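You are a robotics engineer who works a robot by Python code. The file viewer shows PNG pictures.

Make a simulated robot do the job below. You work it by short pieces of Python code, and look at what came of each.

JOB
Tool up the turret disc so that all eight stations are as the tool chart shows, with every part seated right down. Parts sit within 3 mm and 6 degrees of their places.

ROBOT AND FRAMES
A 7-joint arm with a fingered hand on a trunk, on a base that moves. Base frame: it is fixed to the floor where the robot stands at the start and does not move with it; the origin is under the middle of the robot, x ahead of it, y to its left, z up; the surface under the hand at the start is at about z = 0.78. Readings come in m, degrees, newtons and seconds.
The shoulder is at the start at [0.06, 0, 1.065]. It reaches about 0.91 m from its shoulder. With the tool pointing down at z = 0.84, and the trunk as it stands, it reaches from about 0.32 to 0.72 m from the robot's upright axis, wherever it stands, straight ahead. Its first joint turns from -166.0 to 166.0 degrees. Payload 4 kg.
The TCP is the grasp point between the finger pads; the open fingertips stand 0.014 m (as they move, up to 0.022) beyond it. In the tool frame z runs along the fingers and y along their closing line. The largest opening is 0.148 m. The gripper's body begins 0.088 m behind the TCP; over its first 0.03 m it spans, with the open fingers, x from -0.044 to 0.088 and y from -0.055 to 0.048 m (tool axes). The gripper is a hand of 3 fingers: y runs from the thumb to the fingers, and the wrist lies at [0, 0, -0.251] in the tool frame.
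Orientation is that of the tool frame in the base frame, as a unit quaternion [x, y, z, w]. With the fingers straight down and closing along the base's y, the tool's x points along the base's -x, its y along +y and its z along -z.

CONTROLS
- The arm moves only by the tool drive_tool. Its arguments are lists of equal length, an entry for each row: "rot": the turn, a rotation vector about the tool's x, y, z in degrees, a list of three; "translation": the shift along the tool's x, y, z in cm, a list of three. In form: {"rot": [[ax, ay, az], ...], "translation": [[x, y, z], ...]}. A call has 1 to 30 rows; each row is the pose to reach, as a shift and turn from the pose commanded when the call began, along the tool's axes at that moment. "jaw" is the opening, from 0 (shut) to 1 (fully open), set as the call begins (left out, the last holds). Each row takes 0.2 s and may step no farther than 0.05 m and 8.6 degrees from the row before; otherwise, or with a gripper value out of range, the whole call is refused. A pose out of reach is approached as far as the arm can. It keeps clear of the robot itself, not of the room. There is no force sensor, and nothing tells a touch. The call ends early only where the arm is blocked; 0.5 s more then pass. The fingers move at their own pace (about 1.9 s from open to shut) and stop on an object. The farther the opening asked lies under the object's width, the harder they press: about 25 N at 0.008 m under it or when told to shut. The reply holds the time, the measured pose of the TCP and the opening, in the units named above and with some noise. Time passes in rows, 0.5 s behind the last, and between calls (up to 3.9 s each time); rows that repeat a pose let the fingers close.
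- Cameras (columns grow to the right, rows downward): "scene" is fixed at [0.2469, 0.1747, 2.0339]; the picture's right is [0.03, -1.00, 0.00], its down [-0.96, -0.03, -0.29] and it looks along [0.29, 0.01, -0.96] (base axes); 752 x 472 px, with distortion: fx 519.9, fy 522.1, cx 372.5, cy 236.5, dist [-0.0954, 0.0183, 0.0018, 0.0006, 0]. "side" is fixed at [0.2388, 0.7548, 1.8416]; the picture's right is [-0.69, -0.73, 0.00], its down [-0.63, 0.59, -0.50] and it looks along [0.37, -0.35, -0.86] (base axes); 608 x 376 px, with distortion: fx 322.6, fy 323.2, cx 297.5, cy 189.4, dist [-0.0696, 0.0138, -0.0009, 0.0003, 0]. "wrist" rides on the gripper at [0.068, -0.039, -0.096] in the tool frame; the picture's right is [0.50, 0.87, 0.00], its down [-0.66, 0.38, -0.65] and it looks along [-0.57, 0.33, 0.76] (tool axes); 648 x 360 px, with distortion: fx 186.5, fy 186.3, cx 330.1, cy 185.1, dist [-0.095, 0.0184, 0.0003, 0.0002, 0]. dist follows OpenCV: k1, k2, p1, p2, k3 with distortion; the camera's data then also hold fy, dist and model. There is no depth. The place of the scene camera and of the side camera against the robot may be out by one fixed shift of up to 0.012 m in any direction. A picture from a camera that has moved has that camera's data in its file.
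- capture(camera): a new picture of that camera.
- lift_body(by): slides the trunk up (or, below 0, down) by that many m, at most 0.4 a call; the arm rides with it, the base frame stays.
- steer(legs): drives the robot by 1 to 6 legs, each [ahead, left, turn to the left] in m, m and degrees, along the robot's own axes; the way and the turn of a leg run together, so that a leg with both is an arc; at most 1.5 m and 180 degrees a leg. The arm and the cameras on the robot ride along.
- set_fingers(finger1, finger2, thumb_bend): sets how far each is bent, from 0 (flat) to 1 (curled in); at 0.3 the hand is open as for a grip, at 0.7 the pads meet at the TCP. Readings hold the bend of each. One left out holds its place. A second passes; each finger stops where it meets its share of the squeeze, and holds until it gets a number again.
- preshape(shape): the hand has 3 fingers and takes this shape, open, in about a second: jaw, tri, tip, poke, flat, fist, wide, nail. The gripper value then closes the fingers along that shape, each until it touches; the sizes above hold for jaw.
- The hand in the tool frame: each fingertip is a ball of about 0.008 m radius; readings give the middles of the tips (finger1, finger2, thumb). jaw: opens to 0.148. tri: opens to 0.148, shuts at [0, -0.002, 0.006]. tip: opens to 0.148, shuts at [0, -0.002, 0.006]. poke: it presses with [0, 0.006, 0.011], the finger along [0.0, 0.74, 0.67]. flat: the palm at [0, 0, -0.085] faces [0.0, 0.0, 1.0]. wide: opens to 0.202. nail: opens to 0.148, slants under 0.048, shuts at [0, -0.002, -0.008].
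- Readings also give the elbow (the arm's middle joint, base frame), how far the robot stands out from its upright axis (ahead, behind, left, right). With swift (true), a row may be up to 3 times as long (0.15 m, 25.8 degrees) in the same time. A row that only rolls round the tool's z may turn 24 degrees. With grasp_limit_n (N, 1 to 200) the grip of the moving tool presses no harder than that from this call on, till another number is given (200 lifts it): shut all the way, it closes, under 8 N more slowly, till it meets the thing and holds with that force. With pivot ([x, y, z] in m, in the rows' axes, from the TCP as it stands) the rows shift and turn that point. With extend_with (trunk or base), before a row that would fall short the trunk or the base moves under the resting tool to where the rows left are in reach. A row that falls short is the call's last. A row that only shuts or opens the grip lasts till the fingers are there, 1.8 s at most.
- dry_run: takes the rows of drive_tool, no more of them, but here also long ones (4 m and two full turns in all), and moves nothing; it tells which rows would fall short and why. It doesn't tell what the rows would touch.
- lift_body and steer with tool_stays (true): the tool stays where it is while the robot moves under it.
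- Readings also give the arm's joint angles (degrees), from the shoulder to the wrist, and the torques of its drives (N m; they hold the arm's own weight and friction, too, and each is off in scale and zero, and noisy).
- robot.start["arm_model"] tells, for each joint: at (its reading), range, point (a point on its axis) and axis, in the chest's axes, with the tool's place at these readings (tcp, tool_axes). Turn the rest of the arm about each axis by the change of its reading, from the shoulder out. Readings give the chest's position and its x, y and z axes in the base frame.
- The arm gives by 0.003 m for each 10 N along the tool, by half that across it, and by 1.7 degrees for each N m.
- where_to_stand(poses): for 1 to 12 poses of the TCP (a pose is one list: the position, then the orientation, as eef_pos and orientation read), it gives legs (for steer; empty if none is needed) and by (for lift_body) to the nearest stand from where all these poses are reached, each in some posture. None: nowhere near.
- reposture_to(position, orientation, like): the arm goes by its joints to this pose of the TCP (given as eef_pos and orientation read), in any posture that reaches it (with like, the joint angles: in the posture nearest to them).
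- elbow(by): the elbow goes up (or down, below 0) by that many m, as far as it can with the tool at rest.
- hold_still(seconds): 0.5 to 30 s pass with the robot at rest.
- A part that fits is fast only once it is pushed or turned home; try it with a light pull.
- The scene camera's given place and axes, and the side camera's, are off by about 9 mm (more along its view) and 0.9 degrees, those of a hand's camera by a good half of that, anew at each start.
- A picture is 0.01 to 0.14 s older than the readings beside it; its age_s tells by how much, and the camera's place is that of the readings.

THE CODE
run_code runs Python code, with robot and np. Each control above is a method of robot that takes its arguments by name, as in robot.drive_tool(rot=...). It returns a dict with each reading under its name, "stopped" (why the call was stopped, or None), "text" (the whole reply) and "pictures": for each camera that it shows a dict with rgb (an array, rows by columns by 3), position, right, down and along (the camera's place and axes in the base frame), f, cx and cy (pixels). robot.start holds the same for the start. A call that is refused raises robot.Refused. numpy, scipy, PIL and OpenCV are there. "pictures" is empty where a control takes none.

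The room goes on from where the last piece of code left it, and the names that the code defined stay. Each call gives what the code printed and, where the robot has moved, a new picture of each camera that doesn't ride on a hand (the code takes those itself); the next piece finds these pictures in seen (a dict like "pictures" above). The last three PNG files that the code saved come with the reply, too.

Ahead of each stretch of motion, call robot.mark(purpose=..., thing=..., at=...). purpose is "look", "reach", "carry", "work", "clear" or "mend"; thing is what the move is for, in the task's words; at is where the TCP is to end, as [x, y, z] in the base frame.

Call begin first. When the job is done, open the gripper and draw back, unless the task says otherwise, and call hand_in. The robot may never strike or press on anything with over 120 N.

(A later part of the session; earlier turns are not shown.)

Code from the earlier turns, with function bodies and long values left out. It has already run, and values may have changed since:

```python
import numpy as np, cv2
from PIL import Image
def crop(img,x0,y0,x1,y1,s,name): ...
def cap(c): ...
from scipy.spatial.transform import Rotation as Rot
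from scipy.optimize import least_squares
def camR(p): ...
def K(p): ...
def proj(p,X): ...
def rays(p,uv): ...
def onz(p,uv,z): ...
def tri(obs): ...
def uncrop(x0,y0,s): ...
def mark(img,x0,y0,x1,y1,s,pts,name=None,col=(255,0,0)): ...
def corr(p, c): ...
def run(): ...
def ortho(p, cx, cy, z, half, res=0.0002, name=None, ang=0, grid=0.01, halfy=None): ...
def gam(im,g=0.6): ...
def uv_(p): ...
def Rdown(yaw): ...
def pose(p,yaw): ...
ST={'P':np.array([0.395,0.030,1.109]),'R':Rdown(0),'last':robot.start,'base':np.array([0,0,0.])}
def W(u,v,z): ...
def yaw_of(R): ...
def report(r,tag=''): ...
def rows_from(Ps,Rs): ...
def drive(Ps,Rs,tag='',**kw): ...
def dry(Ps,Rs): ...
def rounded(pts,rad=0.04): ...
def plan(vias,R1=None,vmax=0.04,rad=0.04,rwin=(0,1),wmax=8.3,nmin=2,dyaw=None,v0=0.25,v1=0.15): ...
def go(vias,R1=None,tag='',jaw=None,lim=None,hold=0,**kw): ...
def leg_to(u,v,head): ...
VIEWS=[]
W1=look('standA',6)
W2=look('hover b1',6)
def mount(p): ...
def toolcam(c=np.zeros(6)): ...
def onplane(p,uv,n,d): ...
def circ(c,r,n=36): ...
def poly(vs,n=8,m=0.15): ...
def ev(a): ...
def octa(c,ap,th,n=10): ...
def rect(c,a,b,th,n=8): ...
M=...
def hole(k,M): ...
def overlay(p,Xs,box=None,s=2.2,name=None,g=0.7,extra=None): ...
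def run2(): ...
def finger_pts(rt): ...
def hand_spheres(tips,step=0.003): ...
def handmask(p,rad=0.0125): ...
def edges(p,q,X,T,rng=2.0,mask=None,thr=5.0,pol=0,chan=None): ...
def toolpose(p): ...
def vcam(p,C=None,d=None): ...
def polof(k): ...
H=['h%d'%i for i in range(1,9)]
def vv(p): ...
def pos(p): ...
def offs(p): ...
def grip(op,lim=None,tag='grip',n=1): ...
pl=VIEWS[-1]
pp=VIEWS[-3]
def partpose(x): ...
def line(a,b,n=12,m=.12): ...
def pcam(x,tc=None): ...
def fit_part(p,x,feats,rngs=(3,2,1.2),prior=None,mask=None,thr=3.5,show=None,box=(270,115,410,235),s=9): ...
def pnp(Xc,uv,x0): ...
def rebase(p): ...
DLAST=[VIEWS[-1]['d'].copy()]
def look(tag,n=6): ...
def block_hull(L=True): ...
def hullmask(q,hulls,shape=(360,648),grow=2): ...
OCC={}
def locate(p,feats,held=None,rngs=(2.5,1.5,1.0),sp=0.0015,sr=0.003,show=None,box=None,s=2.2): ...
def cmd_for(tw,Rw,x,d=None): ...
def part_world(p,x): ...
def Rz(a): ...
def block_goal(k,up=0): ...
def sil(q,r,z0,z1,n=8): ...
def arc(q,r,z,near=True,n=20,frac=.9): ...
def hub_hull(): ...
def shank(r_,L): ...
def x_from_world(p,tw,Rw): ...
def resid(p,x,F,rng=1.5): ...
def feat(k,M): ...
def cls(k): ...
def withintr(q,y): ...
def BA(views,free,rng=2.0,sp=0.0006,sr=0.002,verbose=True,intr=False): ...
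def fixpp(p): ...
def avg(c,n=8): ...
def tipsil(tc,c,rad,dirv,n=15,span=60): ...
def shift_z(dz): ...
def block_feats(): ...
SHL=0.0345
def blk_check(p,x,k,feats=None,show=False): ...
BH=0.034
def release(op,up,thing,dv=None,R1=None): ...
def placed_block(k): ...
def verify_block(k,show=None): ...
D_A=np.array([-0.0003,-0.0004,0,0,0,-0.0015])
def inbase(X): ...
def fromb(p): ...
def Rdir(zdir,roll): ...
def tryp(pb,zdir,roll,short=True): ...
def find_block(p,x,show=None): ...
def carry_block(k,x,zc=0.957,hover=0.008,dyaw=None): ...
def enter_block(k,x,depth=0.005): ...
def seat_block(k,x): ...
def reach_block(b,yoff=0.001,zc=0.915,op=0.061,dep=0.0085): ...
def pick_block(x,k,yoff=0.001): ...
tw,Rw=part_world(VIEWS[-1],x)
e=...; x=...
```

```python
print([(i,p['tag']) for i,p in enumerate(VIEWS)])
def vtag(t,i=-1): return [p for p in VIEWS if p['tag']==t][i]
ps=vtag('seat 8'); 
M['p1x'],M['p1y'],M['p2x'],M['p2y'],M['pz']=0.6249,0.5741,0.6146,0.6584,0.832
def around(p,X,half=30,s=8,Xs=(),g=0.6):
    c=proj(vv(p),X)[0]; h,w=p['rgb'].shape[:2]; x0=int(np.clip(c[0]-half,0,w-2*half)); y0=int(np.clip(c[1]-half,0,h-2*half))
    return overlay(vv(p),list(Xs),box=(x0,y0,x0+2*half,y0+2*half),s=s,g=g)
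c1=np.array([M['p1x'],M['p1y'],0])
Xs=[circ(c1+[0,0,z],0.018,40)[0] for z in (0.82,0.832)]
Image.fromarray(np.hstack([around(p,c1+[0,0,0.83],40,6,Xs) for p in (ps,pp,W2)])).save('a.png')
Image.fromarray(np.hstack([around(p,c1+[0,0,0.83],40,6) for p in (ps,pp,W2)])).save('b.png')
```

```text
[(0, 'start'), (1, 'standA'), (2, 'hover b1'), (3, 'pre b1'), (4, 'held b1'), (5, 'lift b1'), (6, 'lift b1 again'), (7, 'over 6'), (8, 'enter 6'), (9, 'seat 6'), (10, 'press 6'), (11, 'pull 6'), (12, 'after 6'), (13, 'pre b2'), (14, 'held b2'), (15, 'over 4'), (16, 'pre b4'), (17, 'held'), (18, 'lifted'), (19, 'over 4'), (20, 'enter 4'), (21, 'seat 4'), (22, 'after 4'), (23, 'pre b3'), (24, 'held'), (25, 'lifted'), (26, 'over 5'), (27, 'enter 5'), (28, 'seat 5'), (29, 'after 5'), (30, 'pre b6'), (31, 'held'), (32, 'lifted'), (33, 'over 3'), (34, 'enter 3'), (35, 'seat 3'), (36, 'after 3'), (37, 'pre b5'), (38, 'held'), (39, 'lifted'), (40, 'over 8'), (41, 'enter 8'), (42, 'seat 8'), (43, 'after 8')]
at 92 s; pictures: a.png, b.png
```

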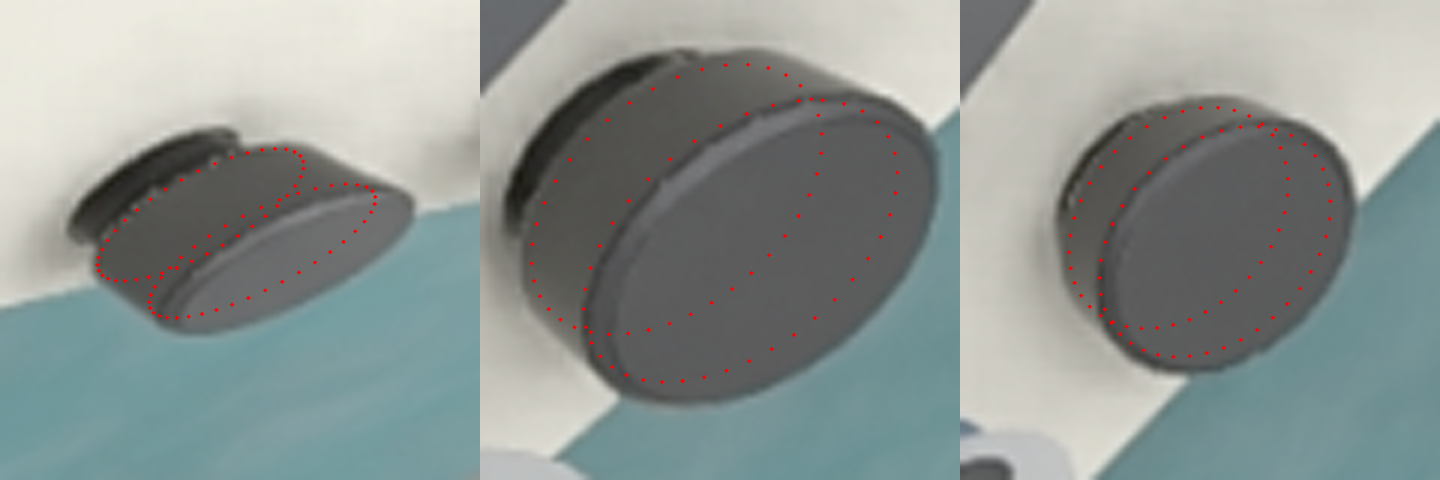

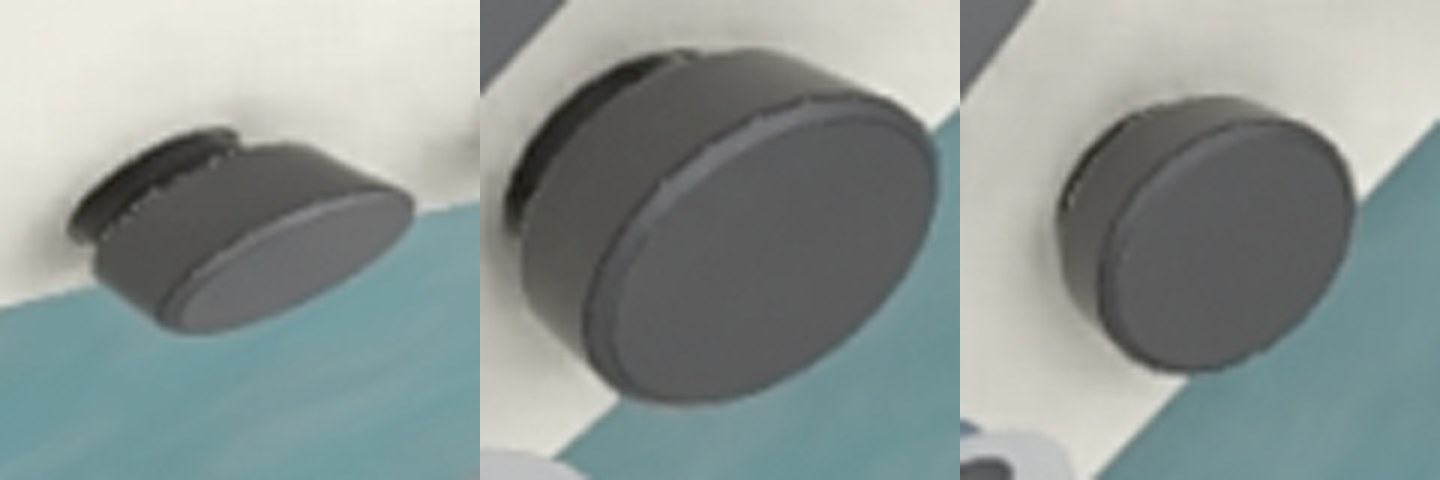

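```python
def shiftq(q,c):
    q=dict(q); q['position']=q['position']-np.array([c[0],c[1],0]); return q
def cyl_feats(q,r,z0,z1,which='bfs',ch=0.0):
    out=[]
    if 'b' in which: out.append(arc(q,r,z0,True,16,.92))
    if 'f' in which: out.append(arc(q,r-ch*.3,z1-ch*.7,False,20,.95))
    if 'n' in which: out.append(arc(q,r,z1-ch,True,16,.92))
    if 's' in which: out+=sil(q,r,z0,z1-ch,5)
    return np.vstack([o[0] for o in out]),np.vstack([o[1] for o in out])
def fit_cyl(views,y,which='bfs',ch=0.,free=(0,1,2,3,4),rngs=(3,1.5,1),show=None,half=40,s=6,thr=6,masks=None):
    y=np.array(y,float); free=list(free); qs=[vcam(p) for p in views]
    for rng in rngs:
        E=[]
        for i,(p,q) in enumerate(zip(views,qs)):
            qq=shiftq(q,y); X,T=cyl_feats(qq,*y[2:],which,ch)
            mk=(handmask(p) if p['cam']=='wrist' else None)
            if mk is not None and 'xmask' in p: mk=mk|p['xmask']
            E.append(edges(p,qq,X,T,rng,mk,thr=thr))
        def res(z):
            yy=y.copy(); yy[free]=z; r=[]
            for q,(I,Q,N) in zip(qs,E):
                qq=shiftq(q,yy); r.append(((proj(qq,cyl_feats(qq,*yy[2:],which,ch)[0][I])-Q)*N).sum(1) if len(I) else np.zeros(0))
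            res.r=r; return np.r_[np.concatenate(r),(z-y[free])/0.02]
        s_=least_squares(res,y[free],loss='cauchy',f_scale=.3,x_scale=.001); y[free]=s_.x; res(s_.x)
    print(' cyl',np.round(y,4),[(len(r),round(float(np.median(abs(r))),2)) for r in res.r if len(r)])
    if show:
        ims=[around(p,[y[0],y[1],(y[3]+y[4])/2],half,s,[cyl_feats(shiftq(q,y),*y[2:],which,ch)[0]+[y[0],y[1],0]]) for p,q in zip(views,qs)]
        n=max(1,1450//(2*half*s))
        while len(ims)%n and len(ims)>n: ims.append(ims[0]*0)
        Image.fromarray(np.vstack([np.hstack(ims[i:i+n]) for i in range(0,len(ims),n)])).save(show)
    return y
pv=[vtag('seat 8'),vtag('after 8'),vtag('over 8'),pp,W2,pl]
for p in (pp,W2,pl): p.pop('xmask',None)
Y1=fit_cyl(pv,[0.6249,0.5745,0.019,0.82,0.834],ch=0.001,show='a.png')
Y2=fit_cyl([vtag('seat 8'),vtag('after 8'),vtag('over 8'),W2,W1,pl],[0.6146,0.6588,*Y1[2:]],ch=0.001,free=(0,1),show='b.png')
```

```text
cyl [0.6244 0.5741 0.0196 0.8202 0.8376] [(44, 0.16), (45, 0.3), (42, 0.32), (44, 0.22), (40, 0.16), (40, 0.19)]
 cyl [0.6142 0.6583 0.0196 0.8202 0.8376] [(13, 0.11), (38, 0.37), (31, 0.36), (23, 0.14), (40, 0.16), (26, 0.32)]
at 92 s; pictures: a.png, b.png
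```

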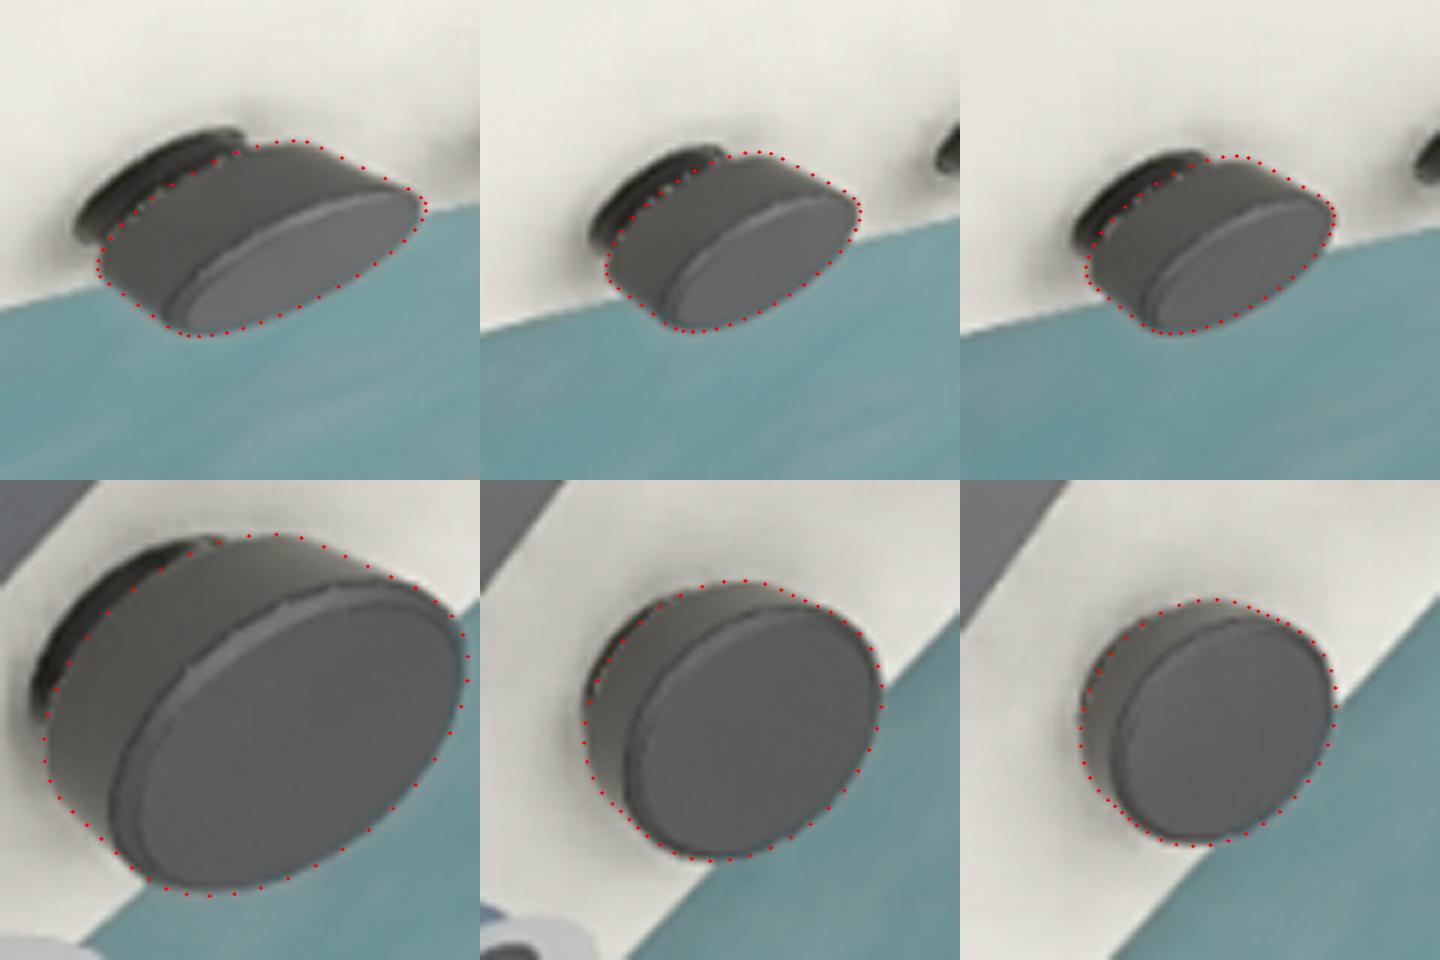

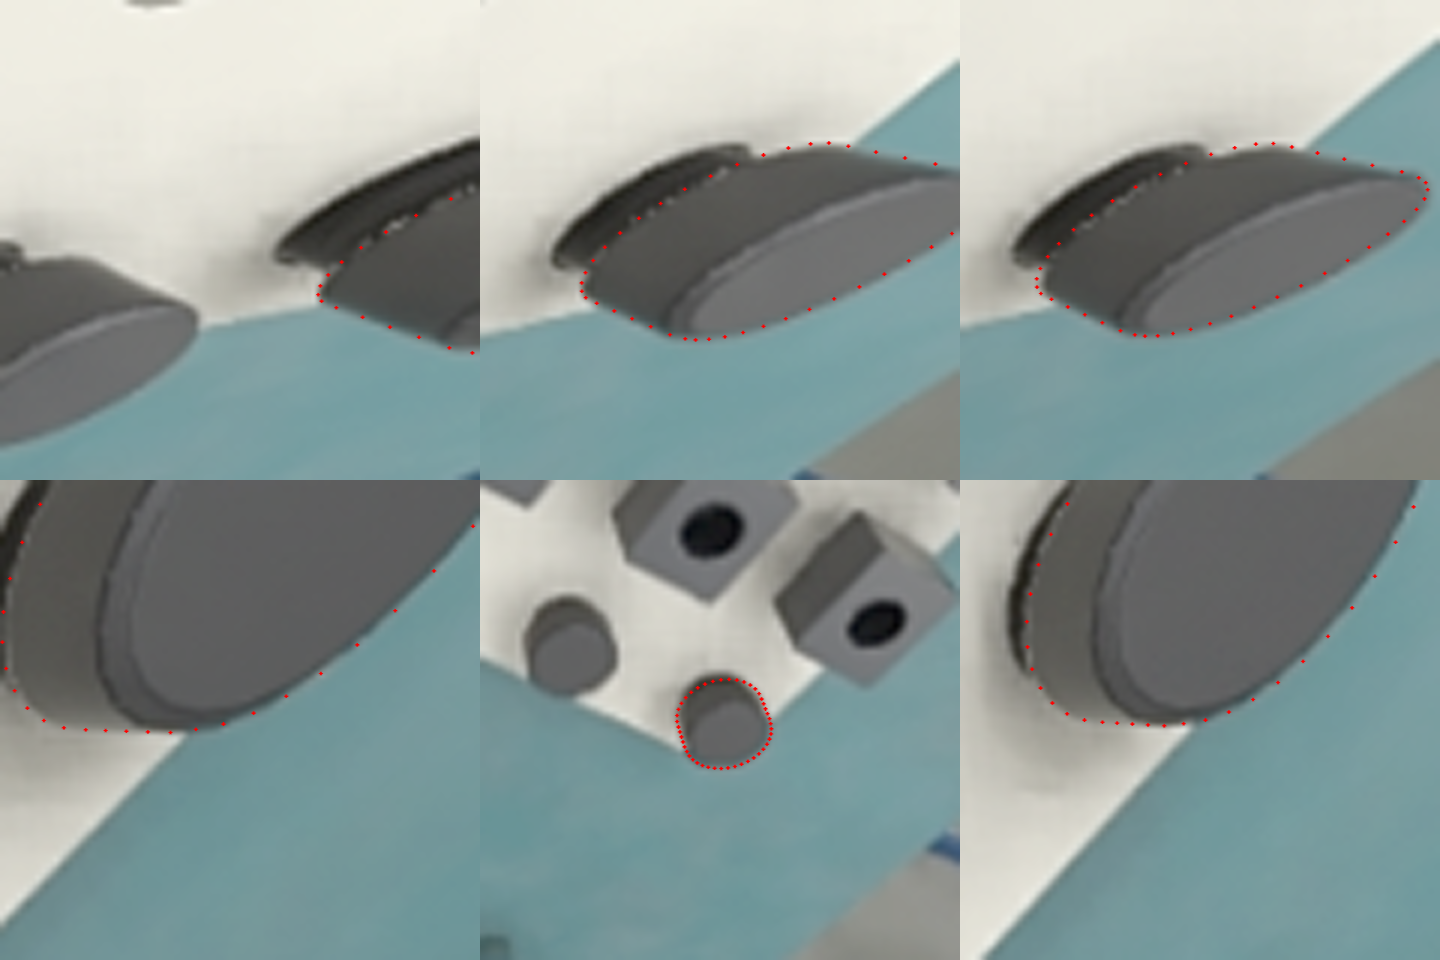

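```python
PH=0.018; PR=0.0198
def plug_feats(q):
    F={'far':(*arc(q,PR-0.0004,-0.0014,False,24,.95),0),'bot':(*arc(q,PR,-PH+0.0003,True,18,.92),0),'near':(*arc(q,PR,-0.0018,True,14,.9),0),
       'end':(*arc(q,0.0145,-PH-0.034,True,16,.95),0)}
    for i,s_ in enumerate(sil(q,PR,-PH,-0.002,5)): F['s%d'%i]=(*s_,0)
    for i,s_ in enumerate(sil(q,0.0145,-PH-0.034,-PH-0.018,5)): F['t%d'%i]=(*s_,0)
    return F
def plug_feats_tray(q): return {k:v for k,v in plug_feats(q).items() if k not in('end','t0','t1')}
def cylhull(r,z0,z1,c=(0,0)): return np.vstack([circ([c[0],c[1],z],r,16)[0] for z in(z0,z1)])
def plug_hull(): return [cylhull(0.0205,0,-PH),cylhull(0.015,-PH,-PH-0.036)]
RPRI=[.01]*3+[.1,.1,1e-4]
def reach_round(c,ztop,psi,thing,dep,op,zc=0.915,dyaw=None,vias=None,rad=0.06):
    R1=Rdown(M['dth']+psi); tgt=np.array([c[0],c[1],ztop-dep])
    robot.mark(purpose='reach',thing=thing,at=tgt.tolist())
    cc=tgt-D_A[:3]*[1,1,0]; R1=Rot.from_rotvec(D_A[3:]).inv()*R1
    r=go((vias or [])+[[cc[0],cc[1],max(ST['P'][2],zc)],cc],R1,'to '+thing,vmax=0.04,rwin=(0,.8),rad=rad,jaw=op/0.148,dyaw=dyaw)
    DLAST[0]=D_A.copy(); return look('pre '+thing,6)
D_A=np.array([-0.0005,0.0,0,0,0,-0.001])
p=reach_round(Y1,0.838,-60,'black blanking plug',0.001,0.052)
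x=fit_part(p,[0,0,-0.001,0,0,0],plug_feats_tray,(3,1.5,1),prior=[.01]*3+[.005,.005,1e-4],mask=handmask(p,0.01),show='a.png')
```

```text
to black blanking plug t 94.9 pos [0.6251 0.5733 0.8379] err mm [ 0.2 -0.8  0.9] deg [ 0.1  -0.05  0.17] open 0.0506 stopped None
   q [-37.8, 44.3, -21.6, 92.2, 20.5, 47.3, -22.5] tq [0.83, -16.65, -2.12, -4.27, 0.02, -0.12, 0.01] trunk [-0.5, 0.09]
 in hand mm [0.39 0.47 0.75] deg [-0.06  0.04 -0.  ] n 51 med 0.23 sd [0.23 0.14 0.33] [0.27 0.28 0.01]
at 95 s; pictures: scene, side, a.png
```

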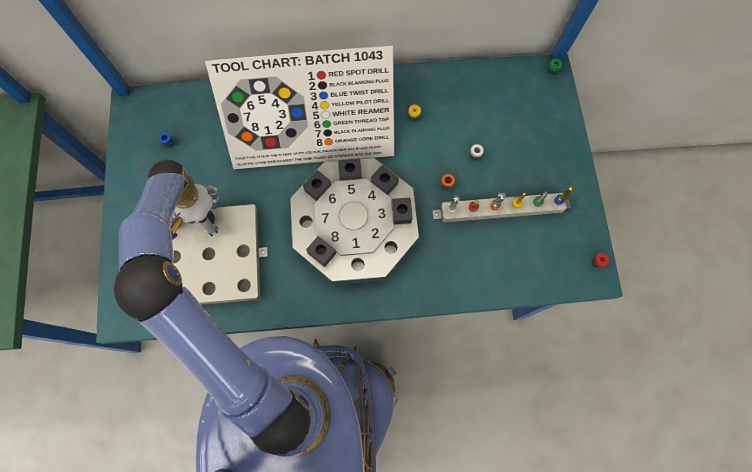

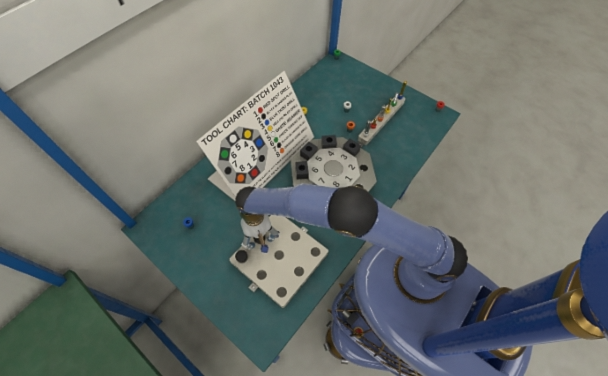

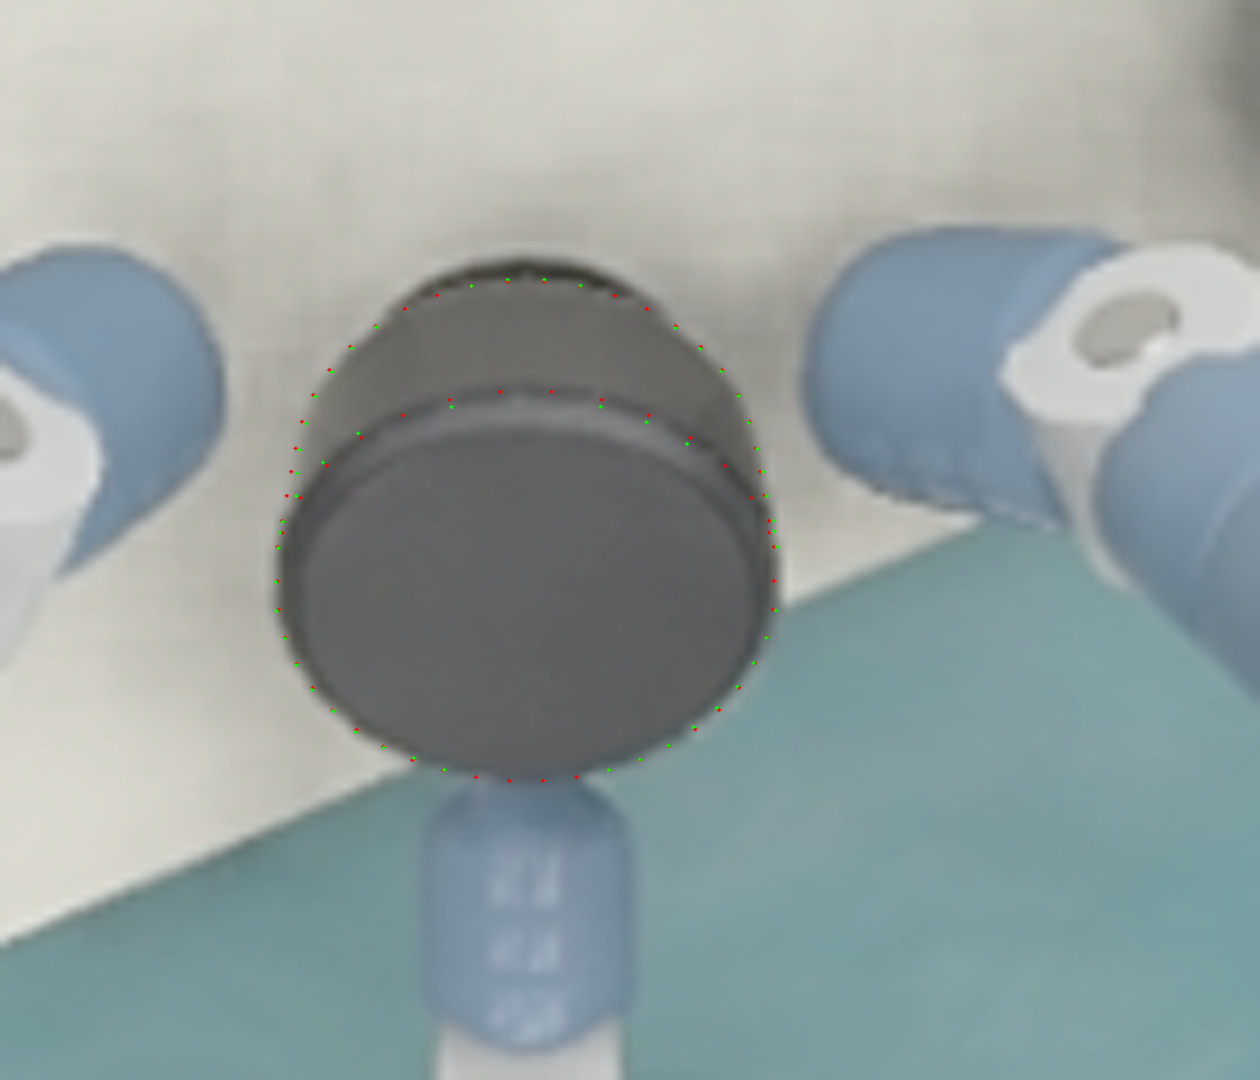

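```python
Pn=ST['P']+ST['R'].apply([x[0],x[1],x[2]+0.0025])
r=drive([Pn]*3,[ST['R']]*3,'grip',jaw=0.); print(r['fingertips'],r['bend'])
p=look('held',6); x=fit_part(p,[0,0.001,-0.0025,0,0,0],plug_feats_tray,(3,1.5,1),prior=[.01]*3+[.02,.02,1e-4],mask=handmask(p,0.01),show='a.png')
robot.mark(purpose='carry',thing='black blanking plug for station 7',at=(hole(7,M)+[0,0,0.016]).tolist())
r=go([ST['P']+[0,0,0.042]],tag='lift',vmax=0.016); print(r['fingertips'],r['bend'])
p=look('lifted',6); x=fit_part(p,x,plug_feats,(3,1.5,1),prior=RPRI,mask=handmask(p,0.01),show='b.png')
```

```text
grip t 96.0 pos [0.626  0.5739 0.8348] err mm [ 0.9 -0.8  1. ] deg [ 0.15 -0.2   0.28] open 0.0346 stopped None
   q [-37.7, 44.7, -21.4, 92.2, 20.6, 46.8, -22.6] tq [0.64, -17.12, -2.23, -4.69, -0.04, -0.11, 0.03] trunk [-0.5, 0.09]
[[0.0219, 0.0131, 0.0055], [-0.0219, 0.0123, 0.0066], [0.0004, -0.0221, 0.0057]] [0.6, 0.61, 0.61]
 in hand mm [ 0.65  1.35 -4.3 ] deg [ 1.45  1.81 -0.  ] n 33 med 0.14 sd [0.27 0.2  0.38] [0.72 0.57 0.01]
lift t 97.1 pos [0.6246 0.5736 0.876 ] err mm [-0.5 -1.1  0.2] deg [ 0.05 -0.41  0.28] open 0.0349 stopped None
   q [-38.5, 40.5, -22.6, 91.4, 18.5, 51.6, -21.0] tq [0.38, -16.27, -2.31, -5.28, -0.1, 0.01, 0.09] trunk [-0.5, 0.09]
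[[0.0219, 0.0131, 0.0055], [-0.0213, 0.0122, 0.0051], [0.0004, -0.0221, 0.0057]] [0.61, 0.61, 0.61]
 in hand mm [ 0.    2.32 -3.94] deg [ 1.43  0.76 -0.  ] n 56 med 0.22 sd [0.24 0.2  0.37] [0.27 0.24 0.01]
at 97 s; pictures: scene, side, a.png, b.png
```

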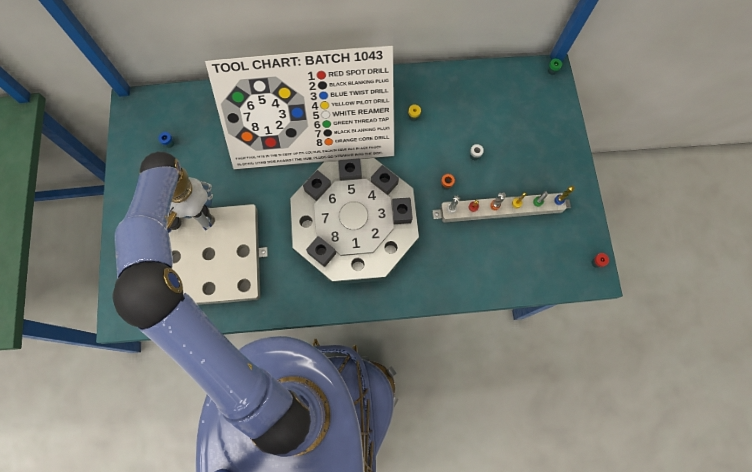

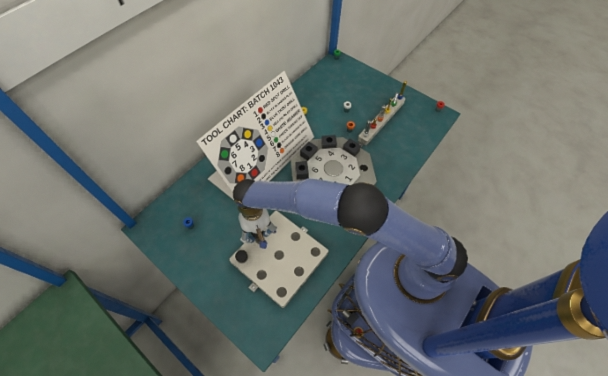

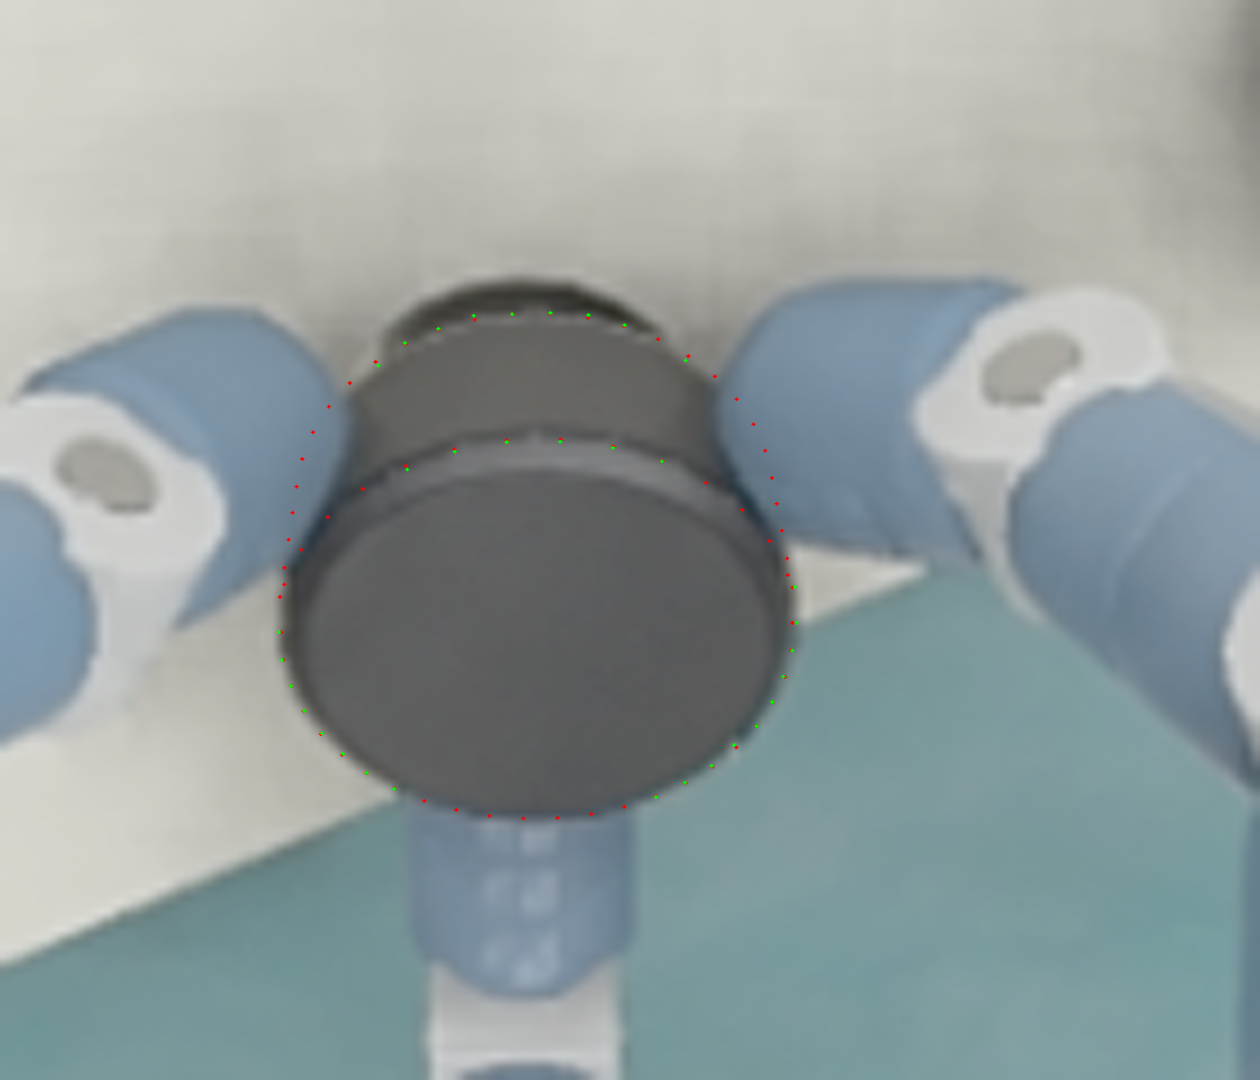

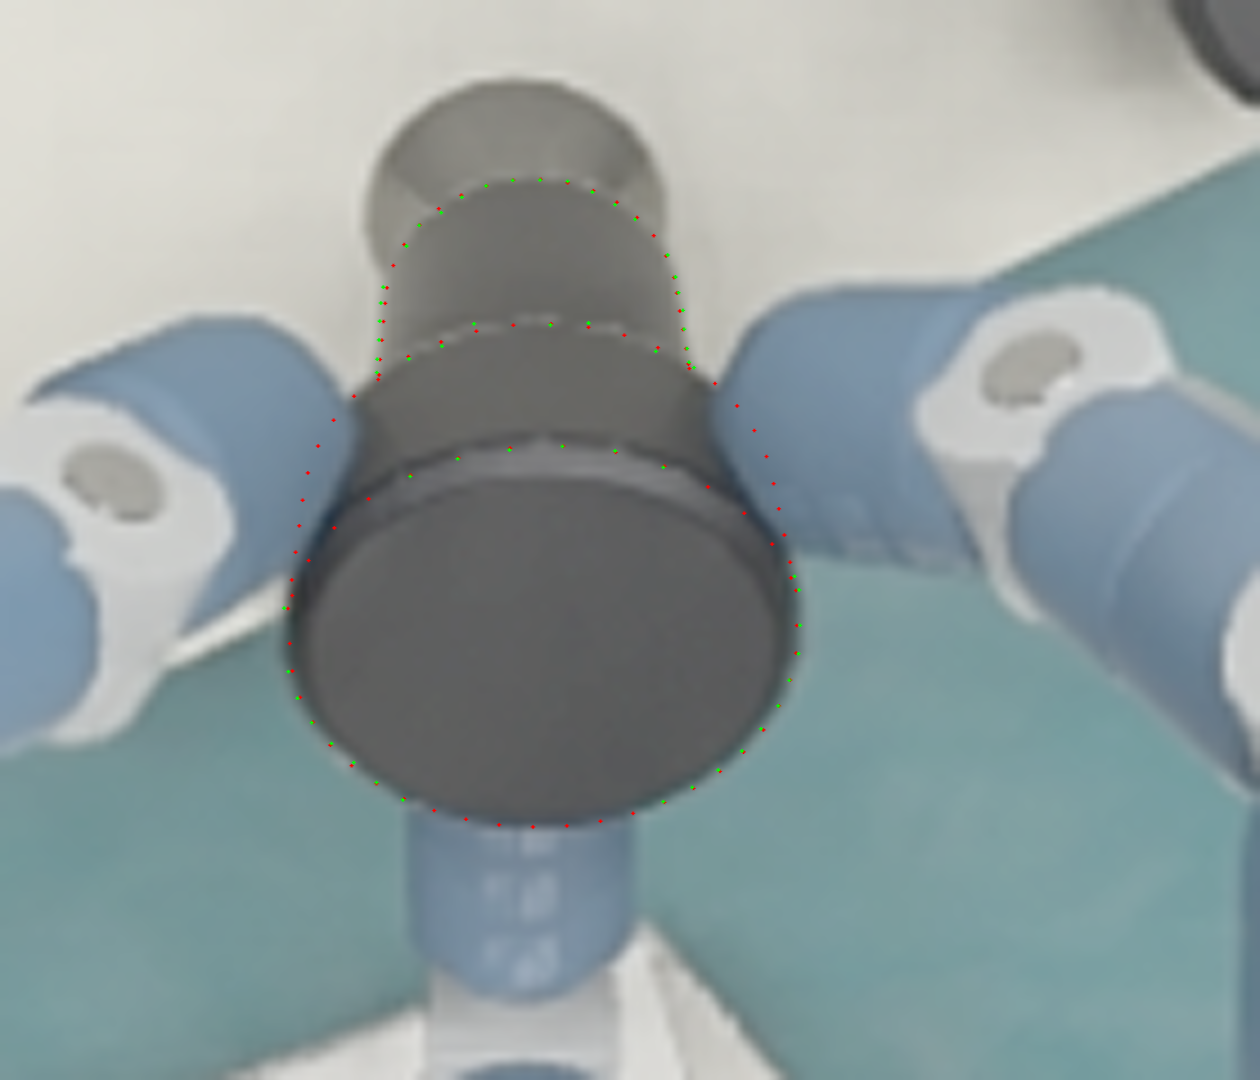

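```python
def zrot_keep(x,Rt_):
    """upright world rotation of a round part that keeps the hand's heading Rt_"""
    Rw=Rt_*partpose(x)[1]; z=Rw.apply([0,0,1.]); ax=np.cross(z,[0,0,1.]); s_=np.linalg.norm(ax)
    return (Rot.from_rotvec(ax/s_*np.arcsin(s_)) if s_>1e-9 else Rot.identity())*Rw
def round_cmd(top,x,psi): return cmd_for(top,zrot_keep(x,Rdown(M['dth']+psi)),x)
def round_check(p,x,feats,hull,mouth,L,lfeats=None,show=True,prior=RPRI,rngs=(2.5,1.5,1)):
    x=fit_part(p,x,feats,rngs,prior=prior,mask=handmask(p,0.01),show='a.png' if show else None)
    locate(p,lfeats or H+['oct','hub'],held=hullmask(pcam(x),hull),show='b.png' if show else None); p['occ']=dict(OCC)
    tw,Rw=part_world(p,x); e=tw+Rw.apply([0,0,-L])-mouth
    print(' tip-hole',np.round(e*1000,2),'lean deg',np.round(np.degrees(Rw.apply([0,0,1.])[:2]),2))
    return x,e
PL=PH+SHL
def carry_plug(k,x,psi,zc):
    DLAST[0]=D_A.copy(); Pc,Rc=round_cmd(hole(k,M)+[0,0,PL+0.008],x,psi); P0=ST['P'].copy()
    r=go([[P0[0],P0[1],zc],[Pc[0],Pc[1],zc],Pc],Rc,'over %d'%k,vmax=0.036,rad=[0.025,0.035],rwin=(.1,.9))
    p=look('over %d'%k,8); return round_check(p,x,plug_feats,plug_hull(),hole(k,M),PL)
x,e=carry_plug(7,x,-60,0.918)
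```

```text
over 7 t 99.8 pos [0.6182 0.3251 0.8999] err mm [-0.4 -0.3 -1.3] deg [-0.21  0.17  0.27] open 0.0347 stopped None
   q [-16.3, 27.7, -28.2, 110.0, 18.2, 45.2, -52.1] tq [0.23, -13.59, -2.41, -4.97, -0.16, 0.0, 0.08] trunk [-0.5, 0.09]
 in hand mm [ 0.88  2.2  -5.19] deg [ 1.64  0.39 -0.  ] n 51 med 0.20 sd [0.28 0.19 0.45] [0.23 0.25 0.01]
 hand off mm [-0.83 -0.38 -0.27] deg [-0.05 -0.06  0.18] n 131 med 0.11 sd [0.18 0.11 0.28] [0.06 0.09 0.05]
 tip-hole [-0.89 -0.18  8.97] lean deg [-0.12  0.48]
at 100 s; pictures: scene, side, a.png, b.png
```

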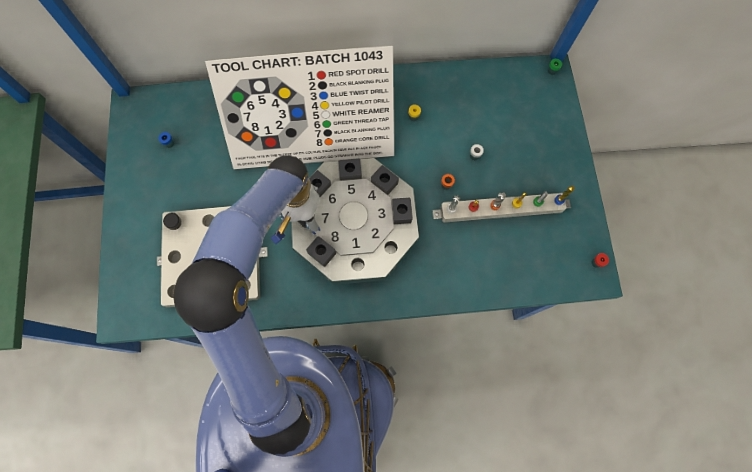

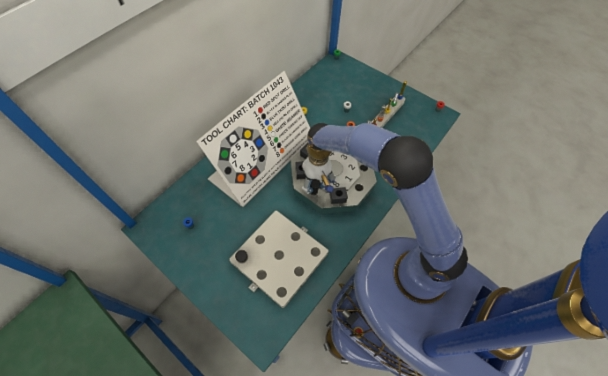

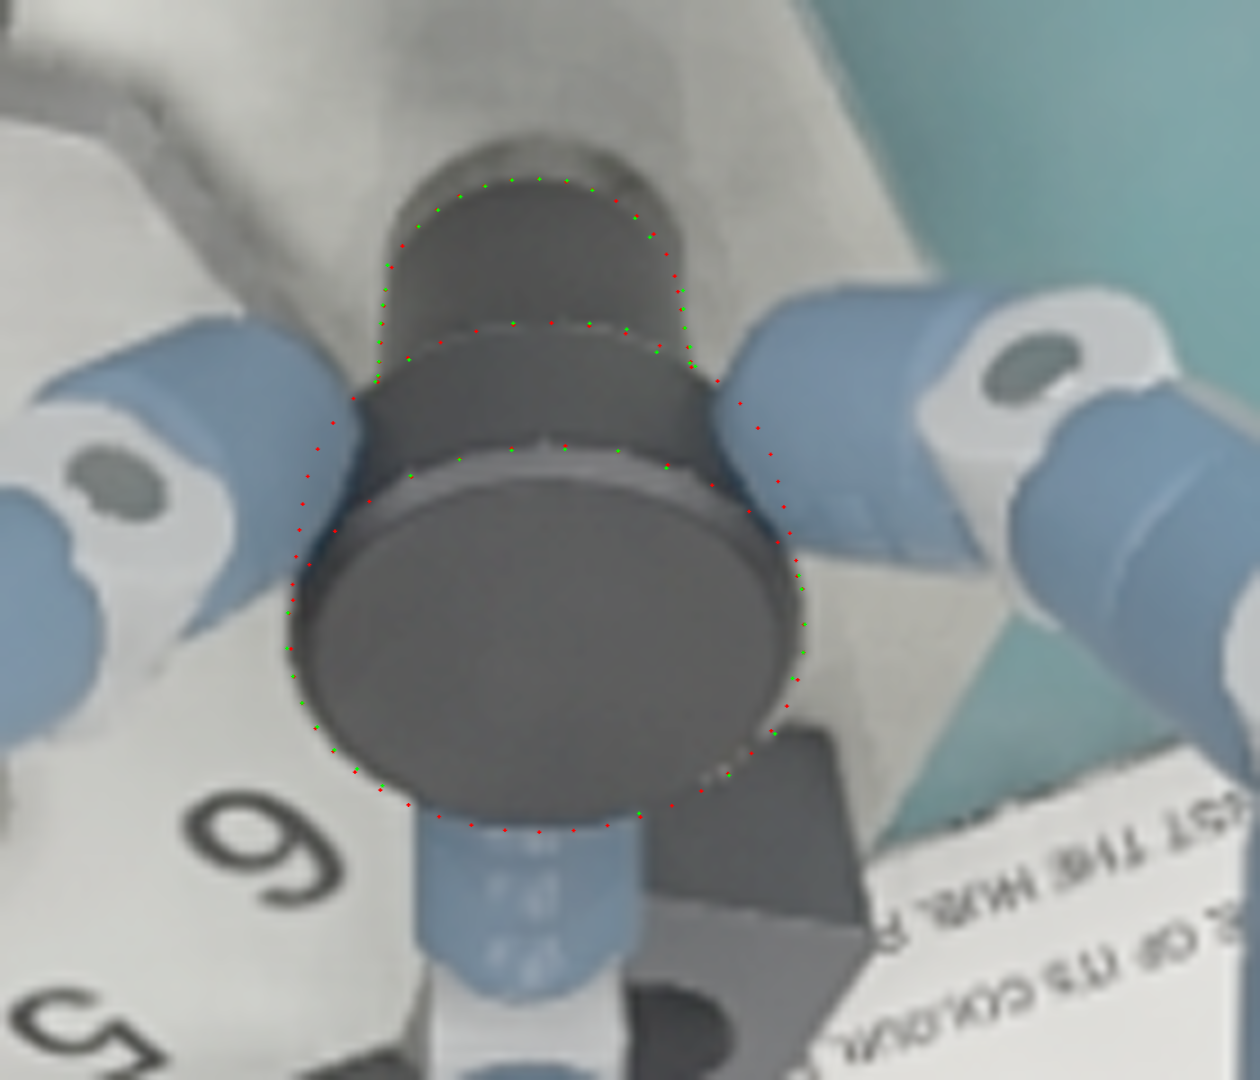

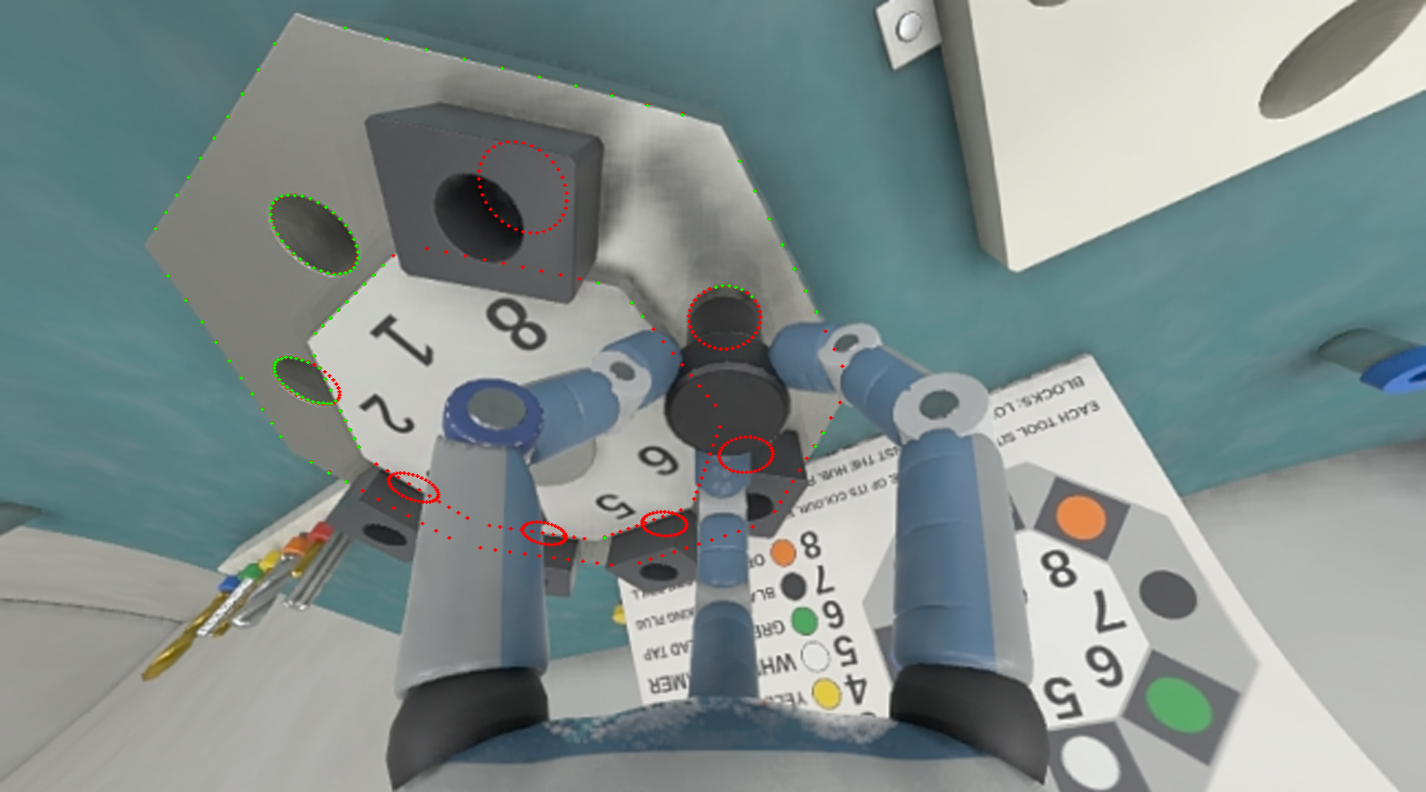

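```python
PR=0.0200
ZPRI=[.01,.01,.0004,.1,.1,1e-4]
x[2]=-0.0035
x,e=round_check(VIEWS[-1],x,plug_feats,plug_hull(),hole(7,M),PL,show=False,prior=ZPRI)
def enter_round(mouth,L,x,psi,depth=0.006,above=0.003,tag='enter'):
    Pa,Ra=round_cmd(mouth+[0,0,L+above],x,psi); Pb=Pa-[0,0,above+depth]
    return drive([Pa,Pa+(Pb-Pa)*.3,Pa+(Pb-Pa)*.65,Pb],[Ra]*4,tag)
def plug_in(k,x,psi):
    enter_round(hole(k,M),PL,x,psi); p=look('enter %d'%k)
    x,e=round_check(p,x,plug_feats_tray,plug_hull(),hole(k,M),PL,prior=[.01,.01,.001,.01,.01,1e-4])
    if e[2]>-0.004: return x,False
    Pb,Rb=round_cmd(hole(k,M)+[0,0,PH-0.0015],x,psi)
    go([Pb],Rb,'seat %d'%k,vmax=0.009,v0=.6,v1=.3,rwin=(0,.5)); DLAST[0][2]+=0.001
    p=look('seat %d'%k); x,e=round_check(p,x,plug_feats_tray,plug_hull(),hole(k,M),PH,prior=[.01,.01,.001,.01,.01,1e-4])
    return x,abs(e[2])<0.002
x,ok=plug_in(7,x,-60); print(ok)
```

```text
in hand mm [-0.17  2.71 -3.66] deg [ 1.94  0.82 -0.  ] n 50 med 0.19 sd [0.23 0.15 0.31] [0.24 0.26 0.01]
 hand off mm [-0.92 -0.37 -0.28] deg [-0.06 -0.08  0.2 ] n 131 med 0.10 sd [0.18 0.11 0.28] [0.06 0.09 0.05]
 tip-hole [-0.34 -0.56  7.46] lean deg [0.36 0.33]
enter t 100.9 pos [0.6187 0.3252 0.8867] err mm [ 0.1 -0.5 -1. ] deg [-0.11  0.07 -0.08] open 0.0347 stopped None
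   q [-15.2, 28.8, -27.2, 110.8, 19.7, 42.9, -53.1] tq [0.61, -14.07, -1.94, -4.49, -0.01, -0.12, 0.03] trunk [-0.5, 0.09]
 in hand mm [-0.05  2.61 -3.73] deg [2.09 1.09 0.  ] n 31 med 0.15 sd [0.29 0.17 0.4 ] [0.48 0.45 0.01]
 hand off mm [-0.65 -1.15  0.14] deg [-0.06 -0.13  0.09] n 124 med 0.13 sd [0.16 0.11 0.24] [0.06 0.07 0.05]
 tip-hole [-0.09 -0.62 -5.51] lean deg [ 0.24 -0.14]
seat 7 t 102.0 pos [0.6172 0.326  0.8592] err mm [-1.3 -0.4  2. ] deg [ 0.03 -0.21 -0.09] open 0.0351 stopped None
   q [-13.7, 31.7, -25.1, 112.1, 21.8, 38.3, -54.7] tq [-0.66, -11.5, -0.99, -3.08, 0.15, 0.14, 0.13] trunk [-0.5, 0.09]
 in hand mm [-0.33  2.84 -3.52] deg [2.1  0.96 0.  ] n 33 med 0.12 sd [0.25 0.18 0.37] [0.45 0.44 0.01]
 hand off mm [-0.56 -0.95  2.83] deg [-0.01 -0.33 -0.04] n 102 med 0.16 sd [0.16 0.11 0.19] [0.05 0.07 0.06]
 tip-hole [0.53 0.09 0.99] lean deg [-0.27  0.06]
True
at 102 s; pictures: scene, side, a.png, b.png
```

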